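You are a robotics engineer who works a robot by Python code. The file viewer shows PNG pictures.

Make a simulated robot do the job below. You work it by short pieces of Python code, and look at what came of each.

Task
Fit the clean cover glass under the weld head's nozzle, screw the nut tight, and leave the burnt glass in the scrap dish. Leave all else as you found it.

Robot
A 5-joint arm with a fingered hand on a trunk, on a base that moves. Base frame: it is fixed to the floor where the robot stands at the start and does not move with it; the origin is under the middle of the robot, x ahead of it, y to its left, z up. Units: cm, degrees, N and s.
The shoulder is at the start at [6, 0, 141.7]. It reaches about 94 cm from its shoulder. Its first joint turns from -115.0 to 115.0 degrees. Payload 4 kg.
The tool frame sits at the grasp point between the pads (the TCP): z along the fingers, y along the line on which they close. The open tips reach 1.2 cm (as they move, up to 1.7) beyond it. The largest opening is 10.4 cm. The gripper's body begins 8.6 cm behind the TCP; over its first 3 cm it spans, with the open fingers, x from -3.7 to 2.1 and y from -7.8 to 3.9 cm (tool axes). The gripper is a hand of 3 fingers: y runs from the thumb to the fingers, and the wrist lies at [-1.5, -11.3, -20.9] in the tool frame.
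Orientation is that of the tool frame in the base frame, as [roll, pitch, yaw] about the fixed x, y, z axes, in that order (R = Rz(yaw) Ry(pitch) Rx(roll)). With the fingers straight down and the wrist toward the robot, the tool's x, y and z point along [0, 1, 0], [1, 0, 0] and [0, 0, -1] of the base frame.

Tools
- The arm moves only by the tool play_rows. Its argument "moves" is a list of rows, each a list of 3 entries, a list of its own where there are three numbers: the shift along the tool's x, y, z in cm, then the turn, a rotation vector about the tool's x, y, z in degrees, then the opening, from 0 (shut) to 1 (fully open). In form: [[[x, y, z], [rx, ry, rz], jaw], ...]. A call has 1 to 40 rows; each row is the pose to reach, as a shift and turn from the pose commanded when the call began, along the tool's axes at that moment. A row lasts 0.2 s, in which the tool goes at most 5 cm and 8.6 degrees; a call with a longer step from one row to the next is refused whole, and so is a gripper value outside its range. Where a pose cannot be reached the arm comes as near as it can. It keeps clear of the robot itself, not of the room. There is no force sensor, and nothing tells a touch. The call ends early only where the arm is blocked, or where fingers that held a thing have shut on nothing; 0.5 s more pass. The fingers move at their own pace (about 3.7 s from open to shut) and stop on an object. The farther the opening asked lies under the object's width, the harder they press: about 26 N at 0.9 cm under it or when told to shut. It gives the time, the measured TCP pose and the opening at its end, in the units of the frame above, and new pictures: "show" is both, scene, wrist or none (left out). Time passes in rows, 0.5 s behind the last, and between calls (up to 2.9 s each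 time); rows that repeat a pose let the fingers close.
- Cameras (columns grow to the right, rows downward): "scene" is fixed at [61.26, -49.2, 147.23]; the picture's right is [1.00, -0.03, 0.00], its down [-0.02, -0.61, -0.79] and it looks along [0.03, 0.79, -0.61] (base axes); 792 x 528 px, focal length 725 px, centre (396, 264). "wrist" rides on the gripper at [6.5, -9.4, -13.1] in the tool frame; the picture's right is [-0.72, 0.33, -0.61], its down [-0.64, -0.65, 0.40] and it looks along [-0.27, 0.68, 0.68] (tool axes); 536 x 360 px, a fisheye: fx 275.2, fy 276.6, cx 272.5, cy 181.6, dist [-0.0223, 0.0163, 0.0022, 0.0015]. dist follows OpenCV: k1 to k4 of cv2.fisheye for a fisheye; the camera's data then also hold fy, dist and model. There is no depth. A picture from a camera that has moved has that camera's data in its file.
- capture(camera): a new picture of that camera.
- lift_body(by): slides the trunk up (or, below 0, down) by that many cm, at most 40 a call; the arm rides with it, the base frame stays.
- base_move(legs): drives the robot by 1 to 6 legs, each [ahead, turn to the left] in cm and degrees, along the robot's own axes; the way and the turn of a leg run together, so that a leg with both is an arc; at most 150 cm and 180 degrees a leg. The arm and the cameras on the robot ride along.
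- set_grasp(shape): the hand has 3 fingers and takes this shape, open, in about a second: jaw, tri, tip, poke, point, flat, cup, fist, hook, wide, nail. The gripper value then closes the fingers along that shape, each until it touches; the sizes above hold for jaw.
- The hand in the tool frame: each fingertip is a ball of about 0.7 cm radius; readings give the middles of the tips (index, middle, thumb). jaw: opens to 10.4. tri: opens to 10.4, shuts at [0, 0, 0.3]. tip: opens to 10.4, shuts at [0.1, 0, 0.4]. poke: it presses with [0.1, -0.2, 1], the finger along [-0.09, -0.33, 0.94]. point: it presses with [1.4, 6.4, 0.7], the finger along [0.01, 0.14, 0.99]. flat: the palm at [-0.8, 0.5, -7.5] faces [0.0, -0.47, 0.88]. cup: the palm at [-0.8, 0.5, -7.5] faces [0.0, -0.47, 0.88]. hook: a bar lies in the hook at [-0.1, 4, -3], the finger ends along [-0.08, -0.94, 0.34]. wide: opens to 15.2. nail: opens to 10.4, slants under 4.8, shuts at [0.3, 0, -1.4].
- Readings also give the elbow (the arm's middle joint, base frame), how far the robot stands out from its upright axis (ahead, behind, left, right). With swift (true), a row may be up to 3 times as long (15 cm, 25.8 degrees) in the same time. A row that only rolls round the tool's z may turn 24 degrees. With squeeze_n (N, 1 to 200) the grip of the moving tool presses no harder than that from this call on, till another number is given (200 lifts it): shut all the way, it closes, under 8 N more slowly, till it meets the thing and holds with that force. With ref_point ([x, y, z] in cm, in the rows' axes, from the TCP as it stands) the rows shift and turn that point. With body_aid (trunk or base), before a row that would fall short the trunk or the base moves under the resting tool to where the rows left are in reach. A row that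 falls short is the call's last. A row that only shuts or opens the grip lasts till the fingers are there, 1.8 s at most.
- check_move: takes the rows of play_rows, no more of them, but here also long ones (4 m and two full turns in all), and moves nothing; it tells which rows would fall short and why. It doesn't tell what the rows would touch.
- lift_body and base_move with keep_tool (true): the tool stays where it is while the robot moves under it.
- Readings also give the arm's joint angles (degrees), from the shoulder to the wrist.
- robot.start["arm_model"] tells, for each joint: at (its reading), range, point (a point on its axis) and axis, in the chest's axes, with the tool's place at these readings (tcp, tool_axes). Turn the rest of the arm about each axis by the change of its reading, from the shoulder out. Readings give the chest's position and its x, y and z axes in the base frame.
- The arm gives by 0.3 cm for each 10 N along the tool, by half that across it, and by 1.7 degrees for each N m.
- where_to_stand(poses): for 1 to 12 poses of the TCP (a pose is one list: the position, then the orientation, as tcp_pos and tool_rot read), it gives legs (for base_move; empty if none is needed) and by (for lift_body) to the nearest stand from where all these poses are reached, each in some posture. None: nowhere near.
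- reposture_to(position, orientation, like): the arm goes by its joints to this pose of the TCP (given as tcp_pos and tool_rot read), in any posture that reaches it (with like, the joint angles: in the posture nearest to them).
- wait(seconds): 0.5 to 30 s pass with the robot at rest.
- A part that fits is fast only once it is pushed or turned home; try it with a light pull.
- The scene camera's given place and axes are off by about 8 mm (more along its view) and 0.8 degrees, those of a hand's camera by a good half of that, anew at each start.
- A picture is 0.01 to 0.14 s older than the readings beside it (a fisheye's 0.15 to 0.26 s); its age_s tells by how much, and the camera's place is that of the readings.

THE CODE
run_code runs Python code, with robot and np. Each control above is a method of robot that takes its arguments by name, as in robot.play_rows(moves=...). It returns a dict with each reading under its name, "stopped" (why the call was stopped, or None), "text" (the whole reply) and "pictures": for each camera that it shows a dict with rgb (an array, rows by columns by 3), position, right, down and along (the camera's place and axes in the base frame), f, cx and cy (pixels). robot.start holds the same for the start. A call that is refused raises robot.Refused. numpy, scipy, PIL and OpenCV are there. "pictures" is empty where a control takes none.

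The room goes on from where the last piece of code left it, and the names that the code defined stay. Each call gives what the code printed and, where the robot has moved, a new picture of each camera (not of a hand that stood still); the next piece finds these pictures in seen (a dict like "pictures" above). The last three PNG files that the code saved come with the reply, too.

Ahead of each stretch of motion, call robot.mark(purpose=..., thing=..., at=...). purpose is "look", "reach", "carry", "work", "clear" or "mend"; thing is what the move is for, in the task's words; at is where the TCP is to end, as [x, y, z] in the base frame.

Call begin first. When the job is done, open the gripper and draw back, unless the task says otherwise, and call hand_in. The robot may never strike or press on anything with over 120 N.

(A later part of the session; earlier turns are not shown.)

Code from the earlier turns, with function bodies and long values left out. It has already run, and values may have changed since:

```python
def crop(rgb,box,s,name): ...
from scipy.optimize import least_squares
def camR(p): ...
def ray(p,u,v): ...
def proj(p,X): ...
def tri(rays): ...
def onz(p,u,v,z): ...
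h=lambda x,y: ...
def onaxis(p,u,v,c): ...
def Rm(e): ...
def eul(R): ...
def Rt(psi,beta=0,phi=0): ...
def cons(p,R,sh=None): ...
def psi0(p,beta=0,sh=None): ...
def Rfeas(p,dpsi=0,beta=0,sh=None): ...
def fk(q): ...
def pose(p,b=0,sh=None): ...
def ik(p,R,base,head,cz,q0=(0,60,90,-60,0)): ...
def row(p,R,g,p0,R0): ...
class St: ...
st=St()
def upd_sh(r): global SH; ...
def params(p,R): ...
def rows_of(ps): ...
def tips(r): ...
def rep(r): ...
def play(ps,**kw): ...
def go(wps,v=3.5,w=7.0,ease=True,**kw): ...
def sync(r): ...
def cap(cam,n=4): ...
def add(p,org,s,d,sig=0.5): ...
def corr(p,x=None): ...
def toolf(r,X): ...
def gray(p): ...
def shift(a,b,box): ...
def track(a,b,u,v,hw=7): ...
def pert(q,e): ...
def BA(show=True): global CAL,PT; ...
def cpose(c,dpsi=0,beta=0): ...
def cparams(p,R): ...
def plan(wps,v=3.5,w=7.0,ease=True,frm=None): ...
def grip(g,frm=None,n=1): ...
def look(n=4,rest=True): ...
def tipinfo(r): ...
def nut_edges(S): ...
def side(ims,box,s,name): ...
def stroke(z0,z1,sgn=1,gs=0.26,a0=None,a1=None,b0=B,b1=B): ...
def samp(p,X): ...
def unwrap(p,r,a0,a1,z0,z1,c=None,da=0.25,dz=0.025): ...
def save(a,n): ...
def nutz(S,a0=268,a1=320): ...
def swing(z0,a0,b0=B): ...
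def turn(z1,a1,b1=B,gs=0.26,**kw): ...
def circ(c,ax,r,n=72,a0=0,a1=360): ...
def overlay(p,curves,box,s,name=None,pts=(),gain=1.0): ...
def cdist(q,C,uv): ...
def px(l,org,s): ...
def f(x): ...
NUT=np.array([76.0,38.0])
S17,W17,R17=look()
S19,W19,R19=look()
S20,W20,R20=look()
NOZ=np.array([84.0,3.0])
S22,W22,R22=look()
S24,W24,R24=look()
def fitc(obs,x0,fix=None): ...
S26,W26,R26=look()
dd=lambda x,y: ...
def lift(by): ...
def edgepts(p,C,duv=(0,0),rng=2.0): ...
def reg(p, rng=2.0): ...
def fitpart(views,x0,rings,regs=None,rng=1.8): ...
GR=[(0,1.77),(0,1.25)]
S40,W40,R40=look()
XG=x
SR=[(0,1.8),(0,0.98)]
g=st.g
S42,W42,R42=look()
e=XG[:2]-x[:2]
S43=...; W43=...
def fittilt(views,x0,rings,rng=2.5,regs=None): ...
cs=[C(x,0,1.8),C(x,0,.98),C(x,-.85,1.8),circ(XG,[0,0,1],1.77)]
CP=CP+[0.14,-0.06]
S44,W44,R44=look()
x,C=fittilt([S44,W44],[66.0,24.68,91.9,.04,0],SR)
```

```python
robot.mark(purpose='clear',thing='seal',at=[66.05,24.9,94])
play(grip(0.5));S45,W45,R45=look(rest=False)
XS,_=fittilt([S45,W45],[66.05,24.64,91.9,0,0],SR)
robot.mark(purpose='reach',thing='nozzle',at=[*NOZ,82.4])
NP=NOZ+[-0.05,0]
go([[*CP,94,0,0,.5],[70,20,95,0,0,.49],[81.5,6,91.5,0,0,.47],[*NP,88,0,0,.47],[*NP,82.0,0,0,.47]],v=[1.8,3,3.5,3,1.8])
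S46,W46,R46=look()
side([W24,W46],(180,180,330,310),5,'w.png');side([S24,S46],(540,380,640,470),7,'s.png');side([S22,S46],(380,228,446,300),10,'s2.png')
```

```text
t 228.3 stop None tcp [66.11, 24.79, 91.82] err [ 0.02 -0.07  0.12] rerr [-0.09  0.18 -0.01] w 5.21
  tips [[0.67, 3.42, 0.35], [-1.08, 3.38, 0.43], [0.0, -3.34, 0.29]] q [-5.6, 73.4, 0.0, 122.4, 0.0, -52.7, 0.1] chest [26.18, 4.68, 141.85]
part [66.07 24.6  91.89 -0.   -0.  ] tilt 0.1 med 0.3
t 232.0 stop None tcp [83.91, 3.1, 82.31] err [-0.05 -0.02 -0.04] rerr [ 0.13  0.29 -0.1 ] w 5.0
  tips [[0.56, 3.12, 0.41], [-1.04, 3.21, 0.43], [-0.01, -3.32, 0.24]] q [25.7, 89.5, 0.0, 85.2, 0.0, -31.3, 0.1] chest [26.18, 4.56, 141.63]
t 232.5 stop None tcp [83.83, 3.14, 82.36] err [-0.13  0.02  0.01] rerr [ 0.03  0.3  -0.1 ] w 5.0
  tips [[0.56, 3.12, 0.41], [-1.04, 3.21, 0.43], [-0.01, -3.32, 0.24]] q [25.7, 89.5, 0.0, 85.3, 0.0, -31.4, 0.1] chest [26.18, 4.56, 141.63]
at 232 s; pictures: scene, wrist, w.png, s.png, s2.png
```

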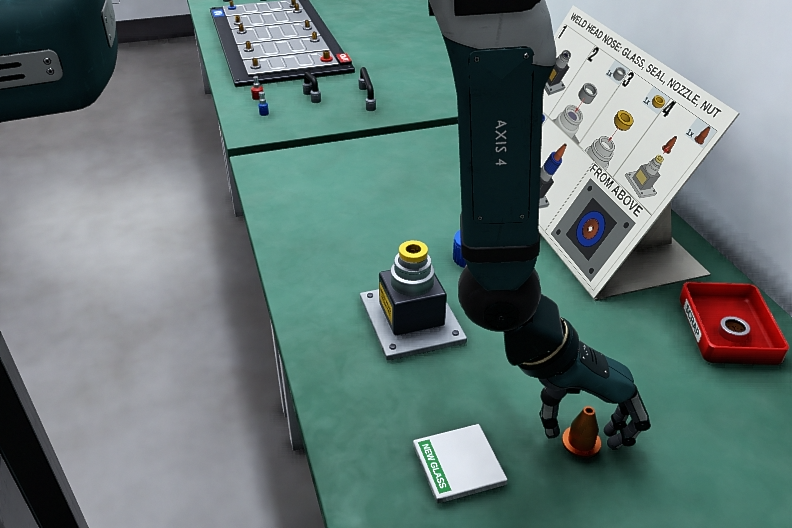

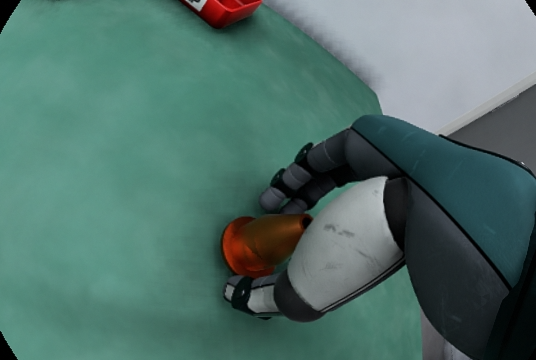

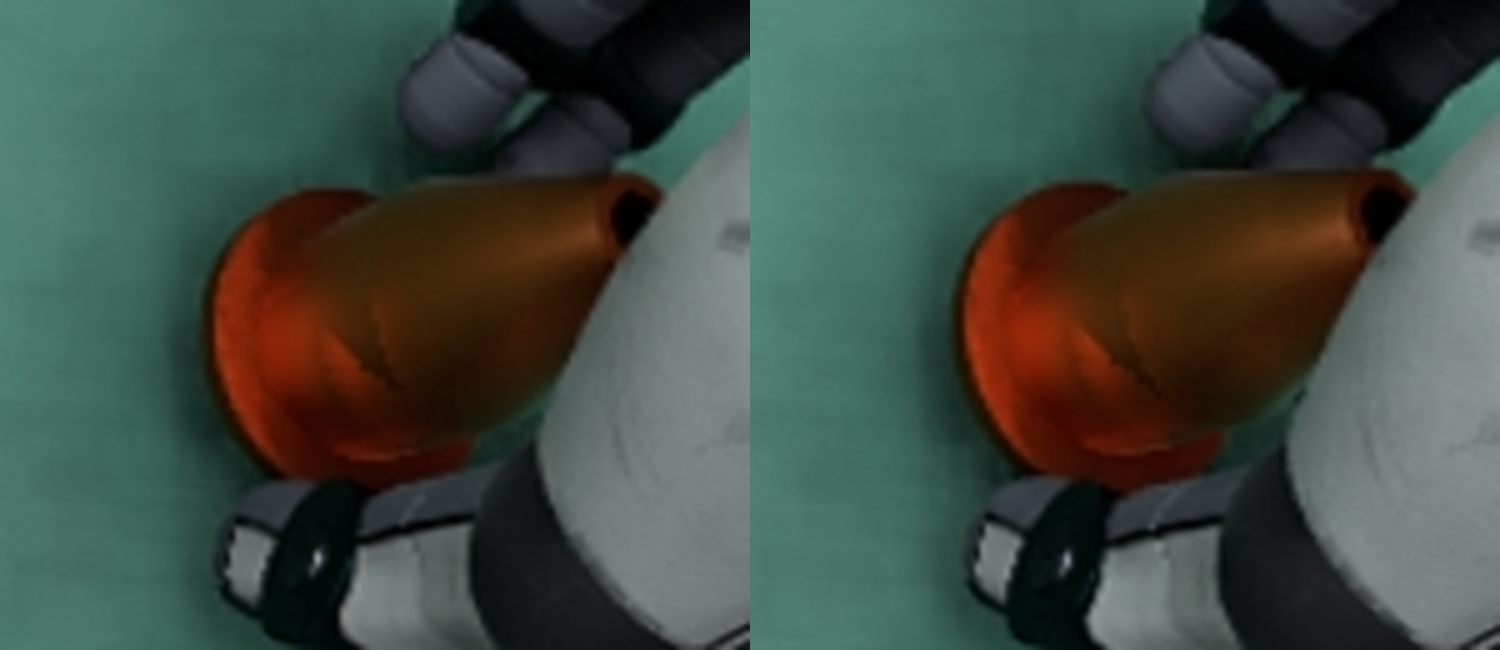

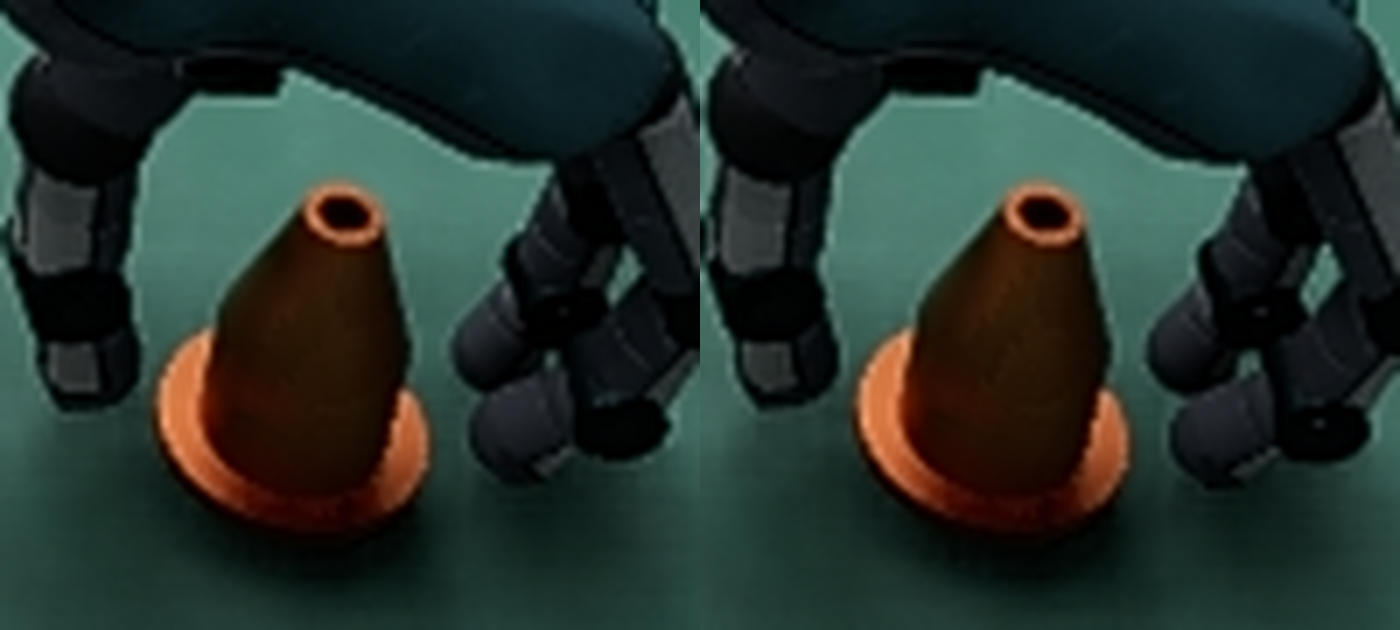

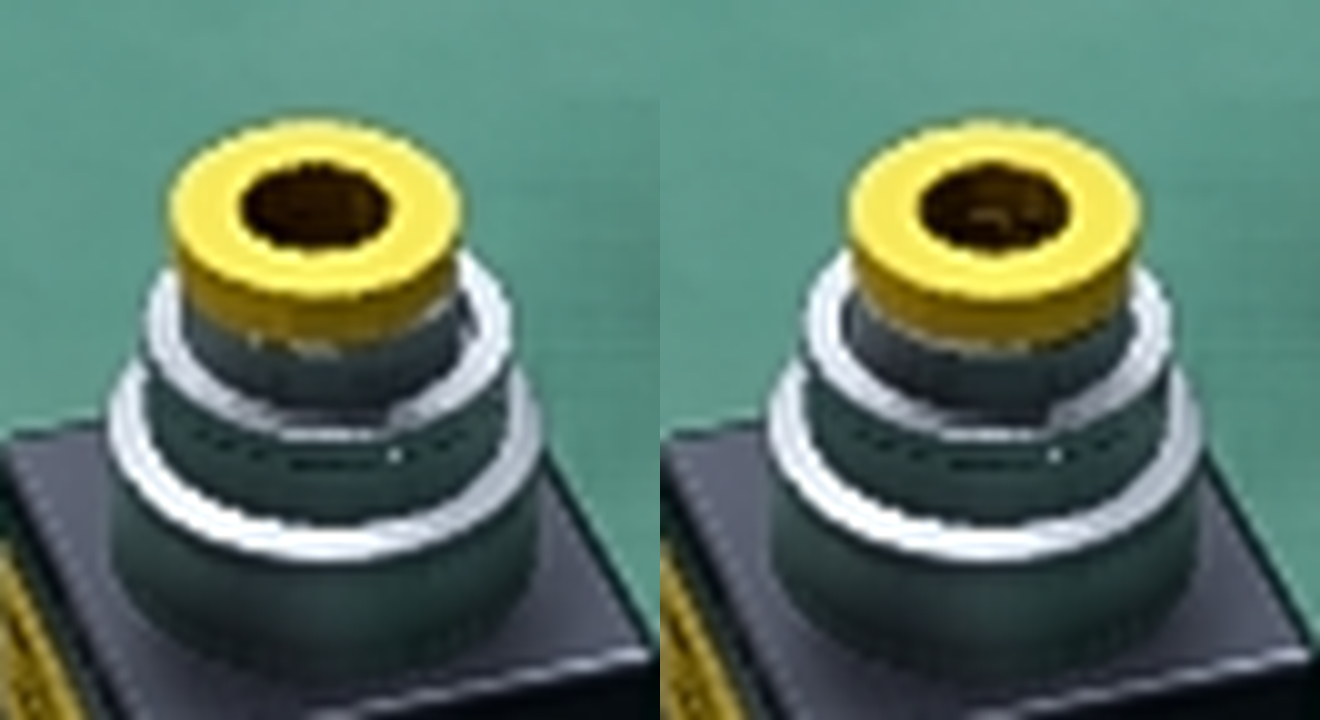

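```python
robot.mark(purpose='carry',thing='nozzle',at=[66.1,24.85,93.85])
NP=NOZ+[0.03,0]
a=plan([[*NP,82.05,0,0,.42]]);r=play(a+grip(0.08,frm=a[-1]),squeeze_n=7);g=st.g
CP=np.array([66.12,24.75])
if 1.7<r['gripper_width']<3.0:
    go([[*NP,86,0,0,g],[80,8,93.5,0,0,g],[69.5,20.7,97,0,0,g],[*CP,95.6,0,0,g],[*CP,94.25,0,0,g]],v=[1.5,3.5,3.5,2.5,0.7])
S47,W47,R47=look()
NR=[(0,2.07),(5.05,0.65),(5.05,0.4)]
x19,C=fittilt([S19,W19],[65.9,24.62,92.3,0,0],NR);fittilt([S20,W20],[65.85,24.6,92.3,0,0],NR)
x,C=fittilt([S47,W47],[66.05,24.6,93.05,0,0],NR,rng=3)
cs=[C(x,*q) for q in NR]+[circ(XS[:3],[0,0,1],1.8)];print('foot',x[:2]-0.8*x[3:])
overlay(S47,cs,(375,195,451,300),10,'s.png');overlay(W47,cs,(180,180,330,310),7,'w.png');
```

```text
t 234.2 stop None tcp [84.03, 3.16, 82.43] err [-0.01  0.04  0.03] rerr [ 0.13  0.29 -0.11] w 2.11
  tips [[0.63, 1.72, 0.49], [-1.07, 1.8, 0.4], [0.0, -2.15, 0.33]] q [25.7, 89.4, 0.0, 85.2, 0.0, -31.2, 0.1] chest [26.16, 4.56, 141.63]
t 238.0 stop None tcp [66.08, 24.94, 94.64] err [0.01 0.08 0.04] rerr [-0.13  0.27  0.08] w 2.1
  tips [[0.63, 1.72, 0.49], [-1.07, 1.8, 0.4], [0.0, -2.15, 0.33]] q [-5.6, 68.3, 0.0, 126.6, 0.0, -51.7, 0.0] chest [26.18, 4.58, 141.63]
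t 238.5 stop None tcp [66.09, 24.93, 94.65] err [0.02 0.07 0.05] rerr [-0.13  0.27  0.08] w 2.1
  tips [[0.63, 1.72, 0.49], [-1.07, 1.8, 0.4], [0.0, -2.15, 0.33]] q [-5.6, 68.3, 0.0, 126.6, 0.0, -51.7, 0.0] chest [26.18, 4.58, 141.63]
part [65.92 24.64 92.27  0.   -0.01] tilt 0.5 med 0.4
part [65.9  24.61 92.25 -0.02 -0.01] tilt 1.4 med 0.3
part [65.94 24.67 92.88  0.05 -0.05] tilt 3.7 med 0.28
foot [65.9 24.7]
at 239 s; pictures: scene, wrist, s.png, w.png
```

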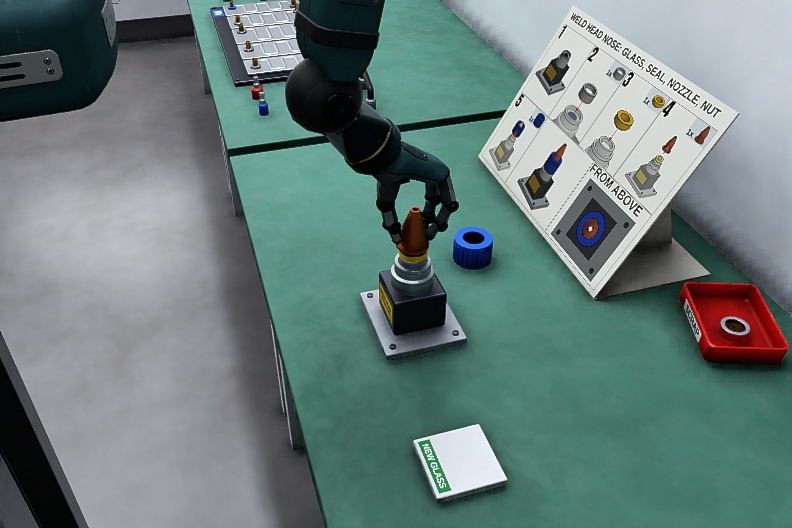

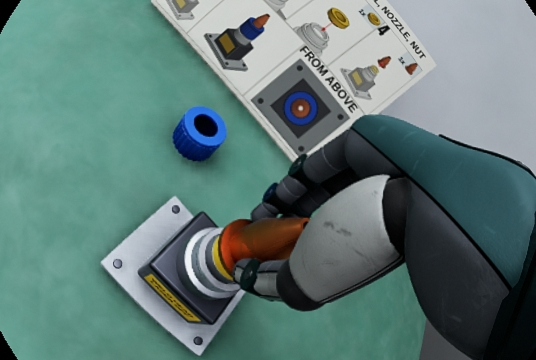

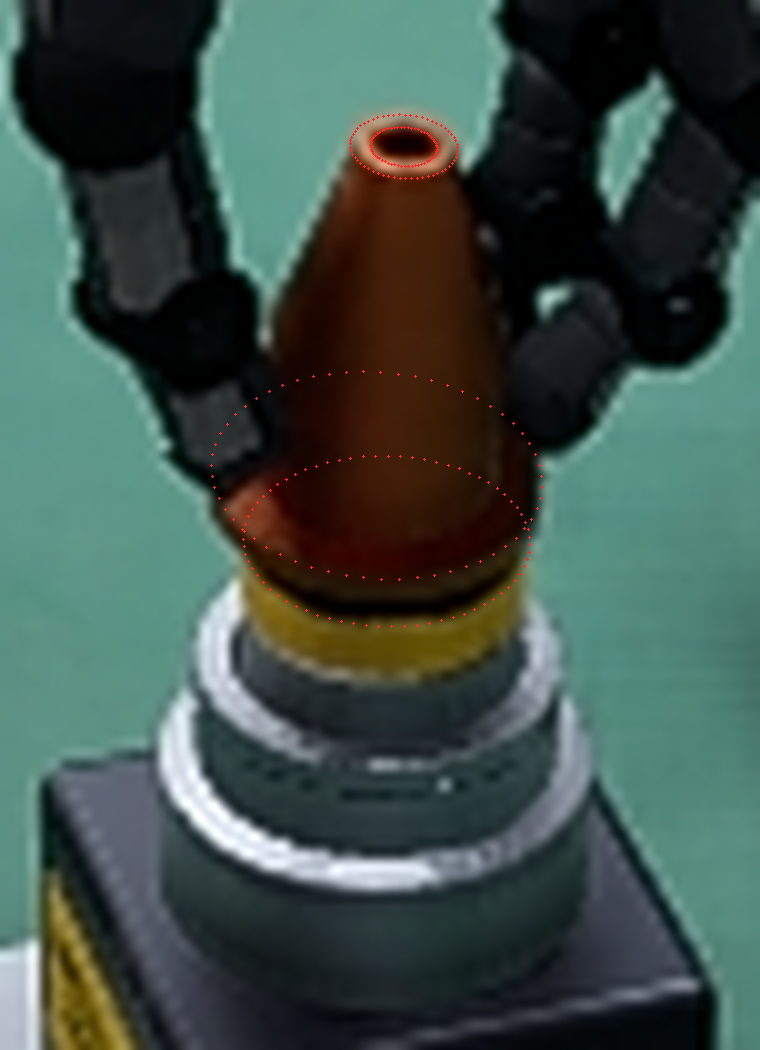

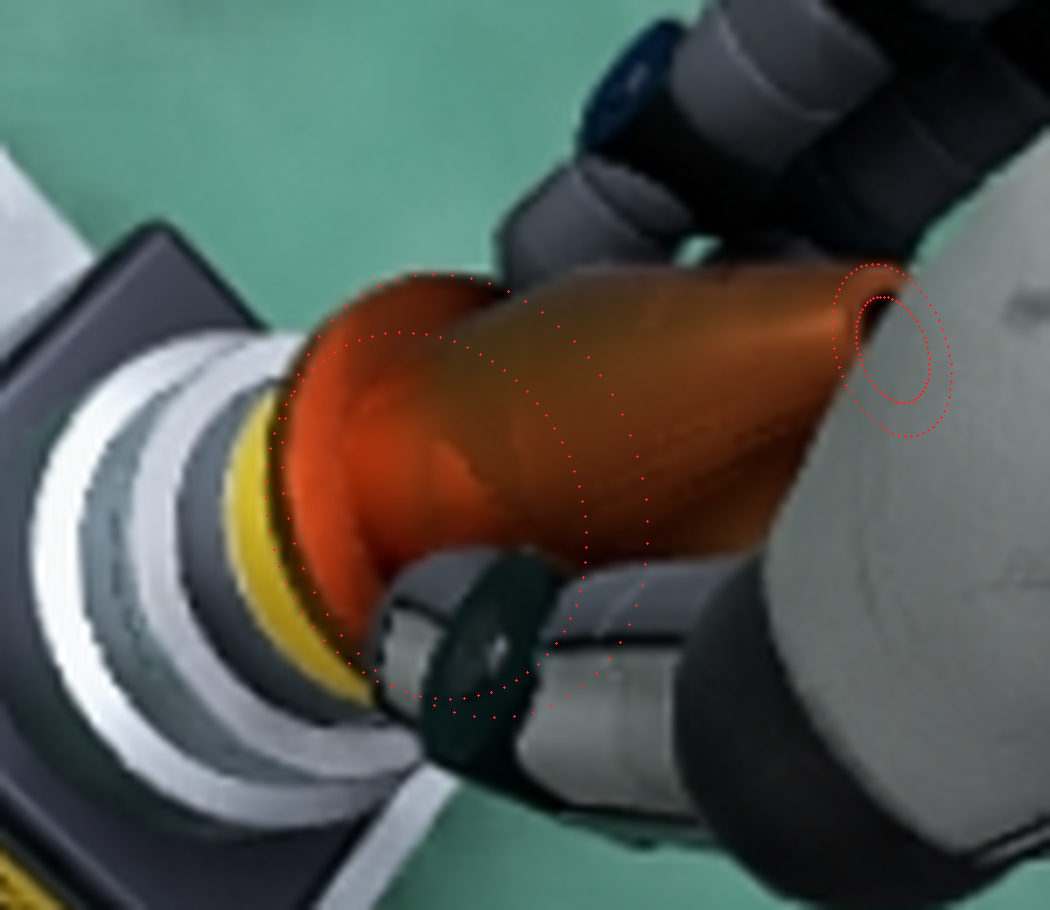

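```python
def aim(x,target,k=1.0):
    a=np.array([k*x[3],k*x[4],1]);a/=np.linalg.norm(a); ct=st.R.T@(x[:3]-st.p); at=st.R.T@a
    def f(y):
        p,R=cpose(y[:3],y[3],y[4]); return np.r_[p+R@ct-target,10*(R@at)[:2]]
    return least_squares(f,cparams(st.p,st.R)).x
y=aim(x,[66.05,24.61,92.85],0.85);print(y)
go([[*y,g]],v=0.2,w=3)
S48,W48,R48=look()
x,C=fittilt([S48,W48],[66.05,24.6,92.85,0,0],NR,rng=3)
cs=[C(x,*q) for q in NR]+[circ(XS[:3]-[0,0,.85],[0,0,1],1.8)];print('foot',x[:2]-0.8*x[3:])
overlay(S48,cs,(375,195,451,300),10,'s.png',gain=1.3);overlay(W48,cs,(180,180,330,310),7,'w.png');
```

```text
[66.17 24.76 94.22  4.39 -1.  ]
t 239.5 stop None tcp [66.16, 24.95, 94.68] err [0.07 0.07 0.11] rerr [-0.22  0.22 -0.15] w 2.19
  tips [[0.67, 1.71, 0.41], [-1.15, 1.82, 0.4], [0.0, -2.15, 0.33]] q [-6.0, 68.5, 0.0, 126.7, 0.0, -53.0, -4.9] chest [26.19, 4.58, 141.63]
t 240.0 stop None tcp [66.17, 24.96, 94.69] err [0.08 0.08 0.12] rerr [-0.22  0.22 -0.15] w 2.19
  tips [[0.67, 1.71, 0.41], [-1.15, 1.82, 0.4], [0.0, -2.15, 0.33]] q [-6.0, 68.5, 0.0, 126.7, 0.0, -53.0, -4.8] chest [26.19, 4.58, 141.63]
part [65.84 24.62 92.78  0.07 -0.01] tilt 4.1 med 0.22
foot [65.78 24.63]
at 240 s; pictures: scene, wrist, s.png, w.png
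```

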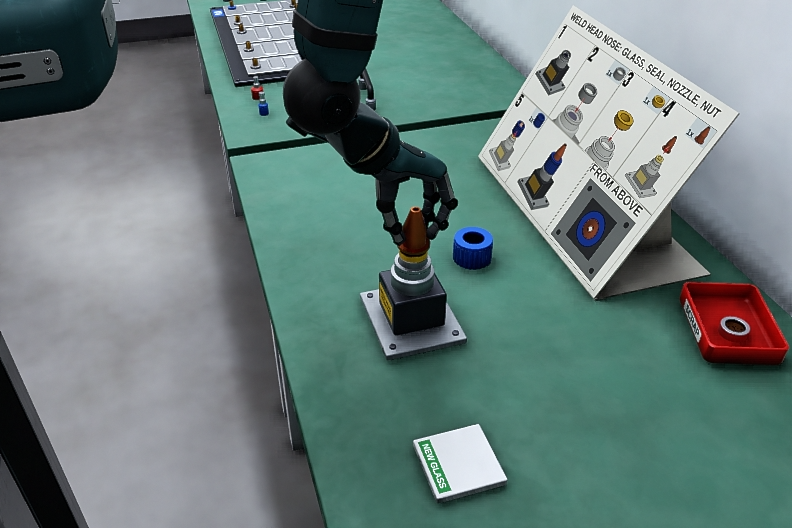

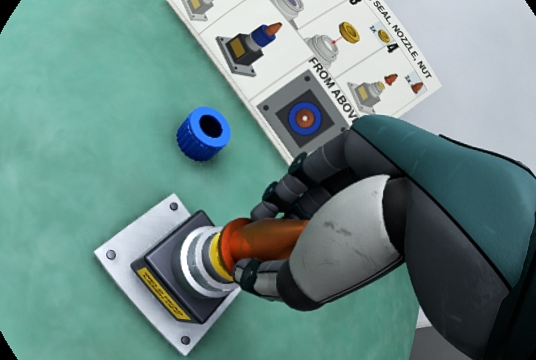

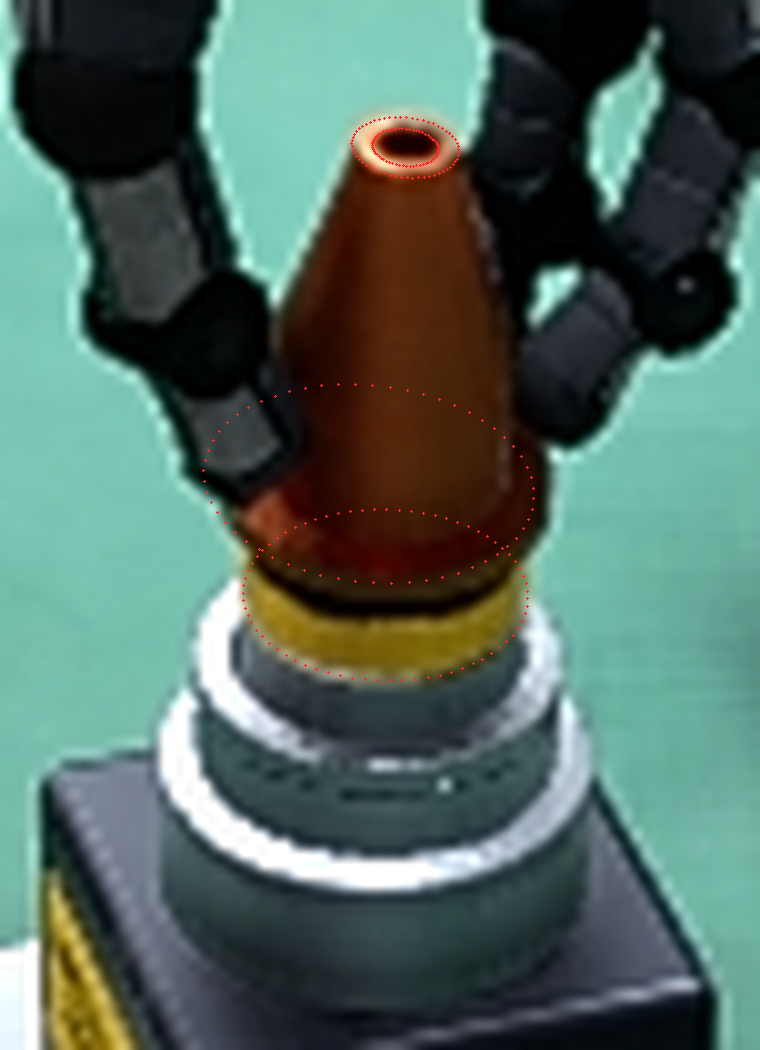

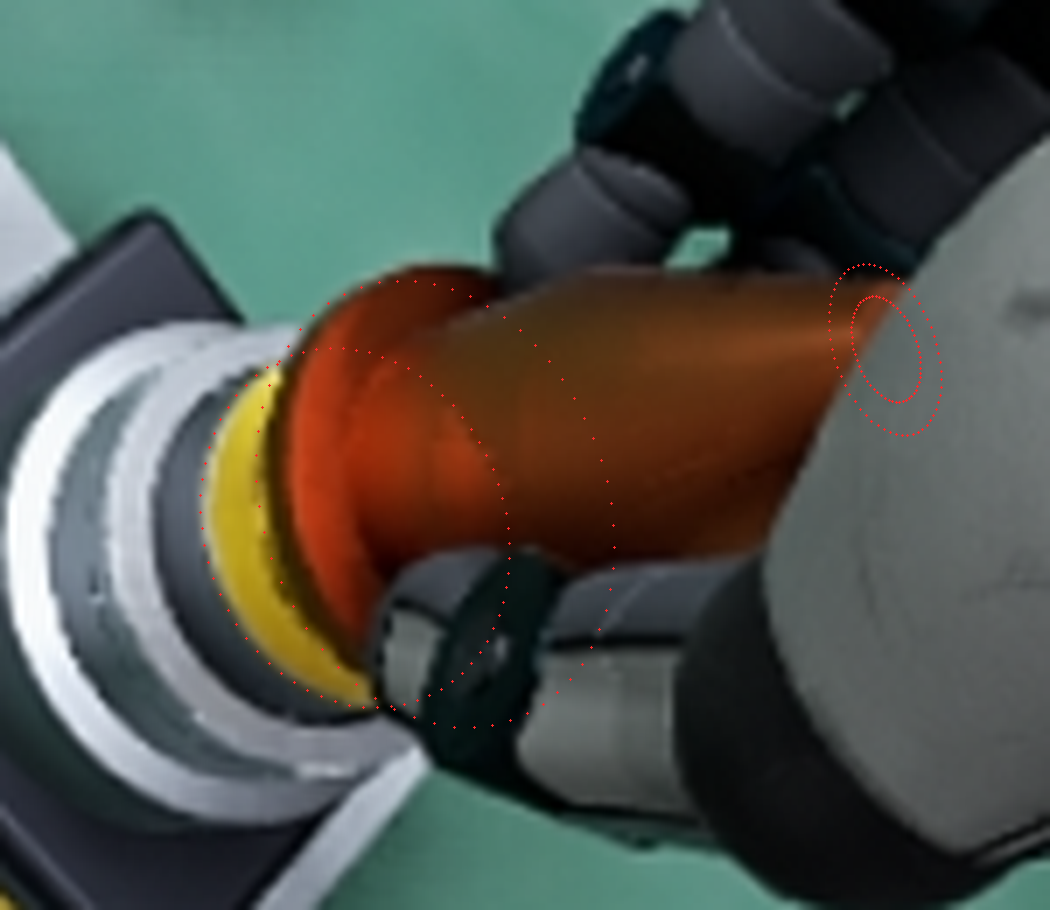

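```python
def CC(x,dz,r,n=200,a0=0,a1=360):
    a=np.array([x[3],x[4],1]);a/=np.linalg.norm(a); return circ(x[:3]+dz*a,a,r,n,a0,a1)
def fitarcs(spec,x0,rng=1.2):
    x=np.array(x0,float); RG={id(p):reg(p) for p,*_ in spec}; Q={id(p):corr(p) for p,*_ in spec}
    for it in range(5):
        E=[(Q[id(p)],RG[id(p)],s,*edgepts(p,CC(x,*s),RG[id(p)],rng)) for p,*s in spec]
        o=least_squares(lambda x:np.concatenate([((proj(q,CC(x,*s))+d-e)*n).sum(1)[ok] for q,d,s,e,n,ok in E]),x,loss='cauchy',f_scale=0.5); x=o.x
    print('part',x,'tilt',np.degrees(np.hypot(*x[3:])).round(1),'med',np.median(abs(o.fun)).round(2),len(o.fun),list(RG.values())); return x
wpts=px([(440,263),(490,272),(370,285),(315,345),(290,450),(297,540),(330,620)],(180,180),7)-reg(W48)
spts=px([(548,480)],(375,195),10)-reg(S48); sb=px([(390,600),(480,580),(300,582)],(375,195),10)-reg(S48); stp=px([(407,146)],(375,195),10)-reg(S48)
o=least_squares(lambda x:np.r_[cdist(corr(W48),CC(x,0,2.05),wpts),cdist(corr(S48),CC(x,0,2.07),spts),cdist(corr(S48),CC(x,-.38,2.07),sb),2*(proj(corr(S48),CC(x,5.05,0)[0])-stp)[0]],[66.05,24.6,92.85,0,0]);print(o.x,o.fun)
def nozspec(S,W): return [(S,5.05,.65,30,0,360),(S,5.05,.4,20,0,360),(S,-.38,2.07,25,215,345),(W,0,2.05,40,45,190),(W,-.38,2.07,25,130,190)]
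x=fitarcs(nozspec(S48,W48),o.x);print('foot',x[:2]-0.9*x[3:])
fitarcs(nozspec(S20,W20),[65.9,24.61,92.25,-.02,-.01]);fitarcs(nozspec(S47,W47),[65.94,24.67,92.88,.05,-.05])
cs=[CC(x,0,2.07,60),CC(x,-.38,2.07,60),CC(x,5.05,.65,30)]
overlay(S48,cs,(375,195,451,300),10,'s.png',gain=1.6);overlay(W48,cs,(180,180,330,310),7,'w.png');
```

```text
[65.96 24.64 92.96  0.04 -0.08] [ 0.13  0.13 -0.05  0.03 -0.34  0.15  0.46  0.18  0.17 -0.    0.08 -0.09  0.19]
part [66.09 24.64 92.87  0.02 -0.04] tilt 2.7 med 0.2 114 [array([ 0.19, -0.42]), array([ 1.04, -0.36])]
foot [66.08 24.68]
part [65.9  24.63 92.24 -0.03 -0.02] tilt 2.0 med 0.2 124 [array([ 0.28, -0.42]), array([-0.07,  0.74])]
part [65.98 24.68 92.84  0.04 -0.04] tilt 3.3 med 0.21 118 [array([ 0.21, -0.41]), array([ 0.43, -0.27])]
at 240 s; pictures: s.png, w.png
```

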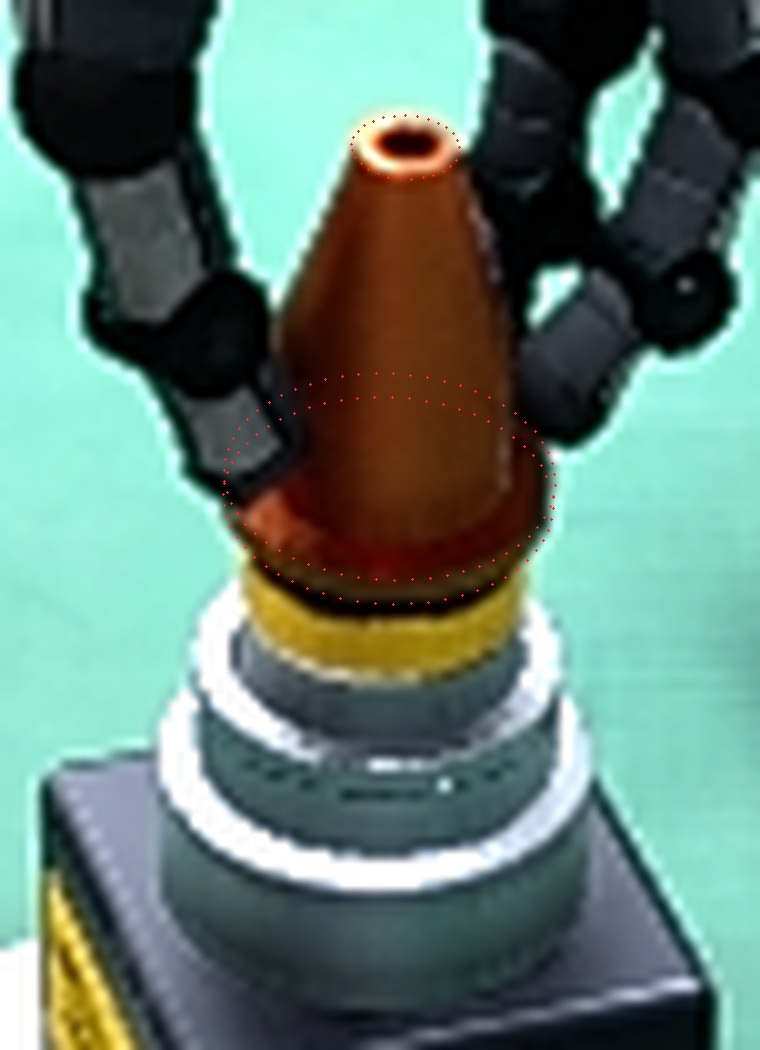

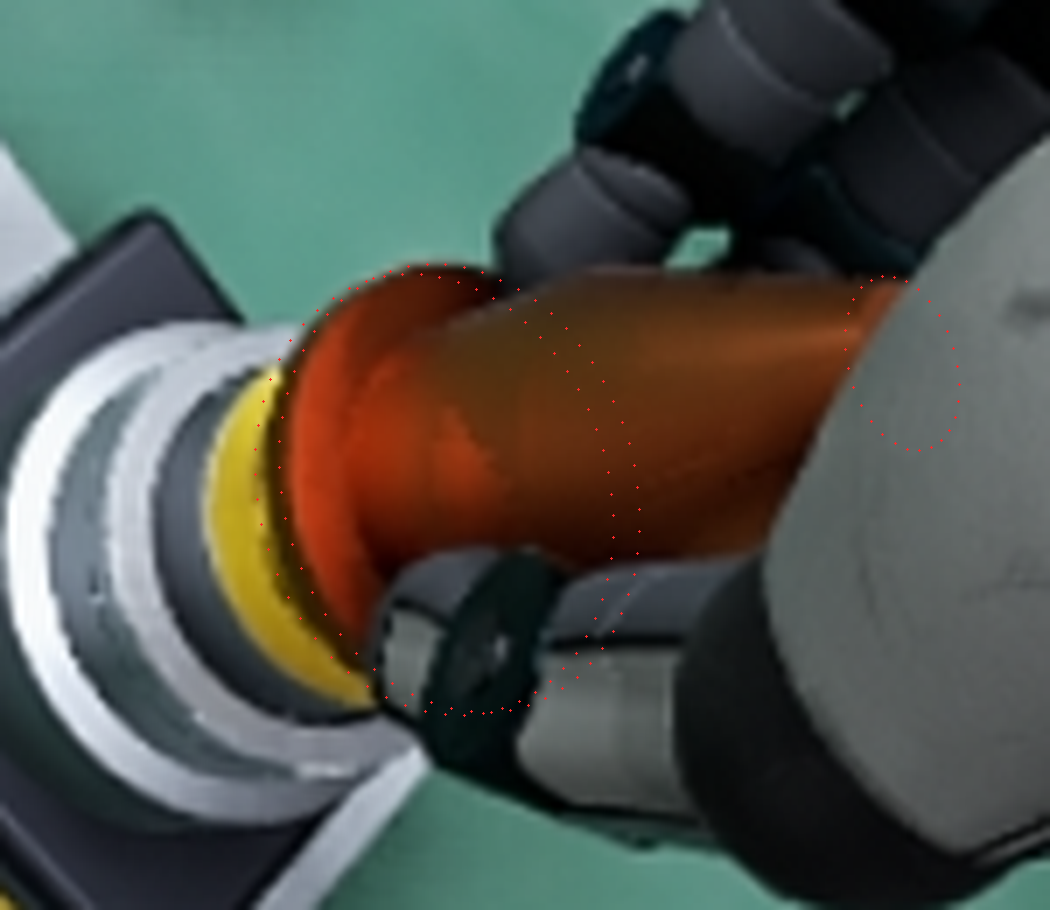

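```python
y2=y+[0,-0.06,-0.15,0,0];y3=y+[-0.03,-0.05,-0.72,0,0]
go([[*y2,g],[*y3,g]],v=0.2)
S49,W49,R49=look()
x=fitarcs(nozspec(S49,W49),[66.08,24.62,92.28,0,-.01],1.6)
side([S20,S49],(375,195,451,300),9,'s.png');side([W20,W49],(180,180,330,310),5,'w.png')
```

```text
t 241.2 stop None tcp [66.04, 24.84, 93.91] err [-0.03  0.01  0.06] rerr [-0.22  0.22 -0.11] w 2.19
  tips [[0.67, 1.71, 0.41], [-1.15, 1.82, 0.4], [0.0, -2.15, 0.33]] q [-6.0, 69.8, 0.0, 125.9, 0.0, -53.4, -4.8] chest [26.18, 4.57, 141.63]
t 241.7 stop None tcp [66.04, 24.83, 93.91] err [-0.03  0.    0.06] rerr [-0.22  0.22 -0.11] w 2.19
  tips [[0.67, 1.71, 0.41], [-1.15, 1.82, 0.4], [0.0, -2.15, 0.33]] q [-6.0, 69.7, 0.0, 125.9, 0.0, -53.4, -4.8] chest [26.18, 4.58, 141.63]
part [66.1  24.59 92.25 -0.02 -0.02] tilt 1.5 med 0.2 125 [array([ 0.2 , -0.43]), array([ 0.21, -0.99])]
at 242 s; pictures: scene, wrist, s.png, w.png
```

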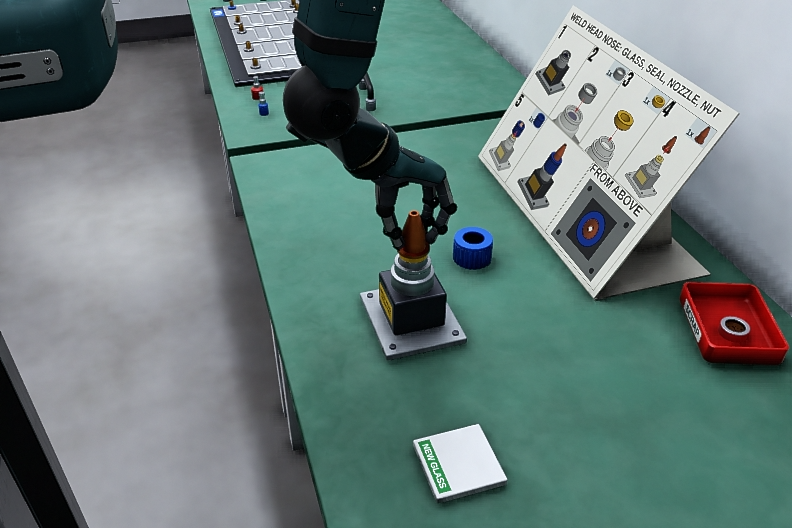

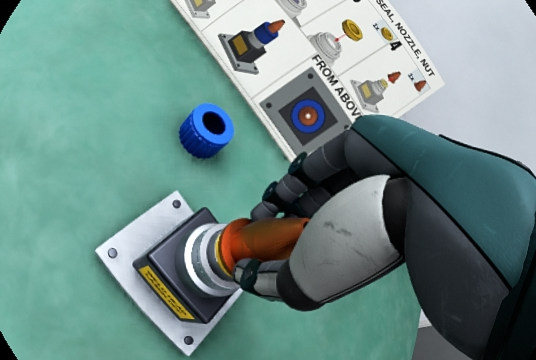

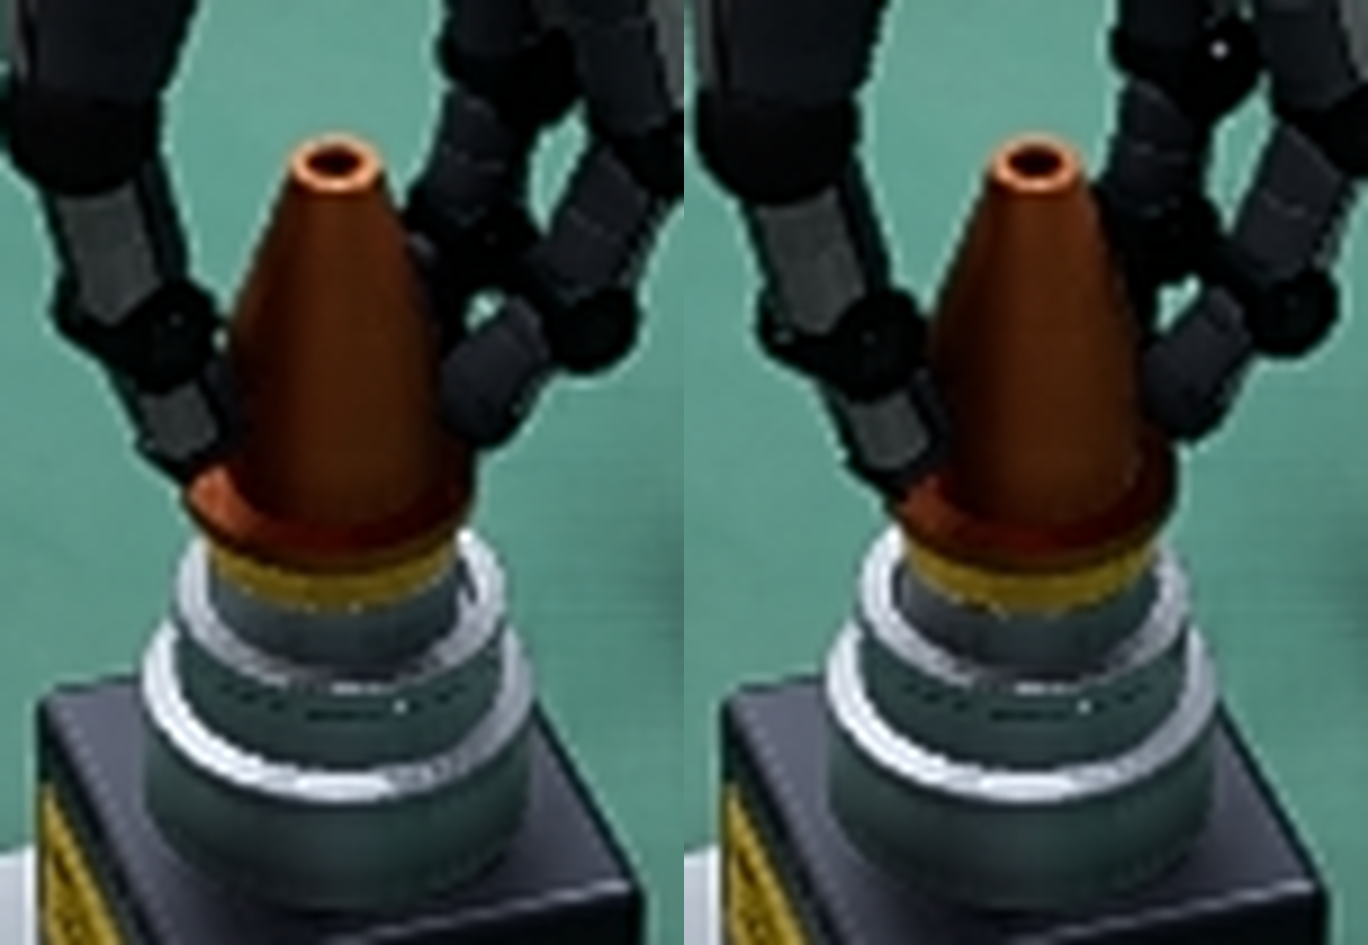

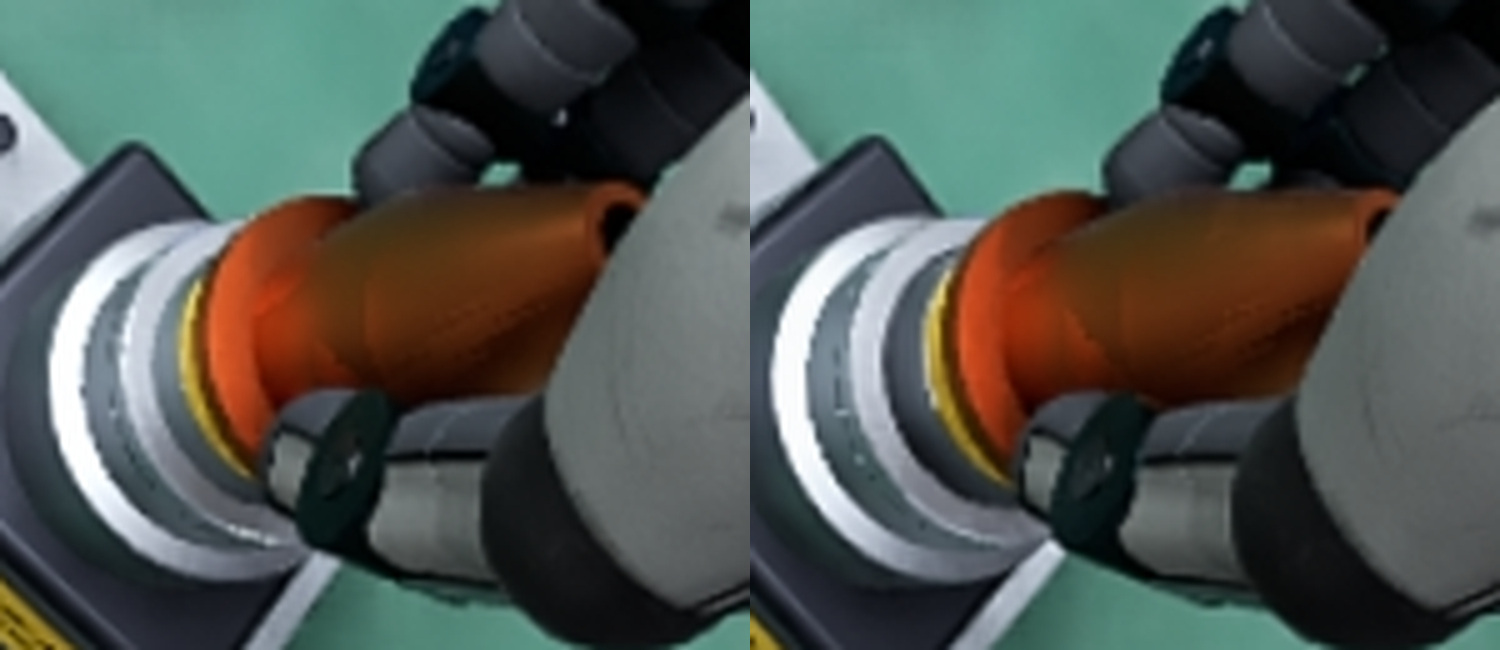

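```python
robot.mark(purpose='clear',thing='nozzle',at=[66.1,24.8,99.3])
play(grip(0.47))
robot.mark(purpose='reach',thing='nut',at=[*NUT,82.35])
go([[y3[0],y3[1],98.8,2,0,.52],[68.5,28,99.8,0,0,.6],[74.5,36,95,0,0,.68],[*NUT,87,0,0,.68],[*NUT,82.05,0,0,.68]],v=[2,2.5,3.5,3,1.8])
S50,W50,R50=look()
cs=[circ([*NUT,83.85],[0,0,1],2.79),circ([*NUT,80.05],[0,0,1],2.8)]
overlay(S50,cs,(440,190,540,300),7,'s.png');overlay(W50,cs,(170,150,340,310),5,'w.png');side([S17,S50],(375,200,451,305),9,'s2.png')
```

```text
t 242.9 stop None tcp [66.0, 24.89, 93.88] err [-0.07  0.06  0.03] rerr [-0.22  0.22 -0.11] w 4.75
  tips [[0.58, 3.26, 0.39], [-1.14, 3.1, 0.48], [-0.06, -3.27, 0.27]] q [-6.0, 69.9, 0.0, 125.8, 0.0, -53.4, -4.8] chest [26.17, 4.57, 141.63]
t 246.3 stop None tcp [76.08, 38.05, 82.38] err [ 0.15 -0.05 -0.02] rerr [-0.14  0.39 -0.27] w 7.17
  tips [[0.65, 4.2, 0.39], [-1.13, 4.24, 0.33], [-0.03, -4.36, 0.31]] q [-13.7, 90.2, 0.0, 81.1, 0.0, -28.0, 0.2] chest [26.18, 4.58, 141.63]
t 246.8 stop None tcp [76.07, 38.03, 82.41] err [ 0.14 -0.07  0.01] rerr [-0.06  0.44 -0.27] w 7.17
  tips [[0.65, 4.2, 0.39], [-1.13, 4.24, 0.33], [-0.03, -4.36, 0.31]] q [-13.7, 90.2, 0.0, 81.2, 0.0, -28.1, 0.2] chest [26.17, 4.58, 141.63]
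at 247 s; pictures: scene, wrist, s.png, w.png, s2.png
```

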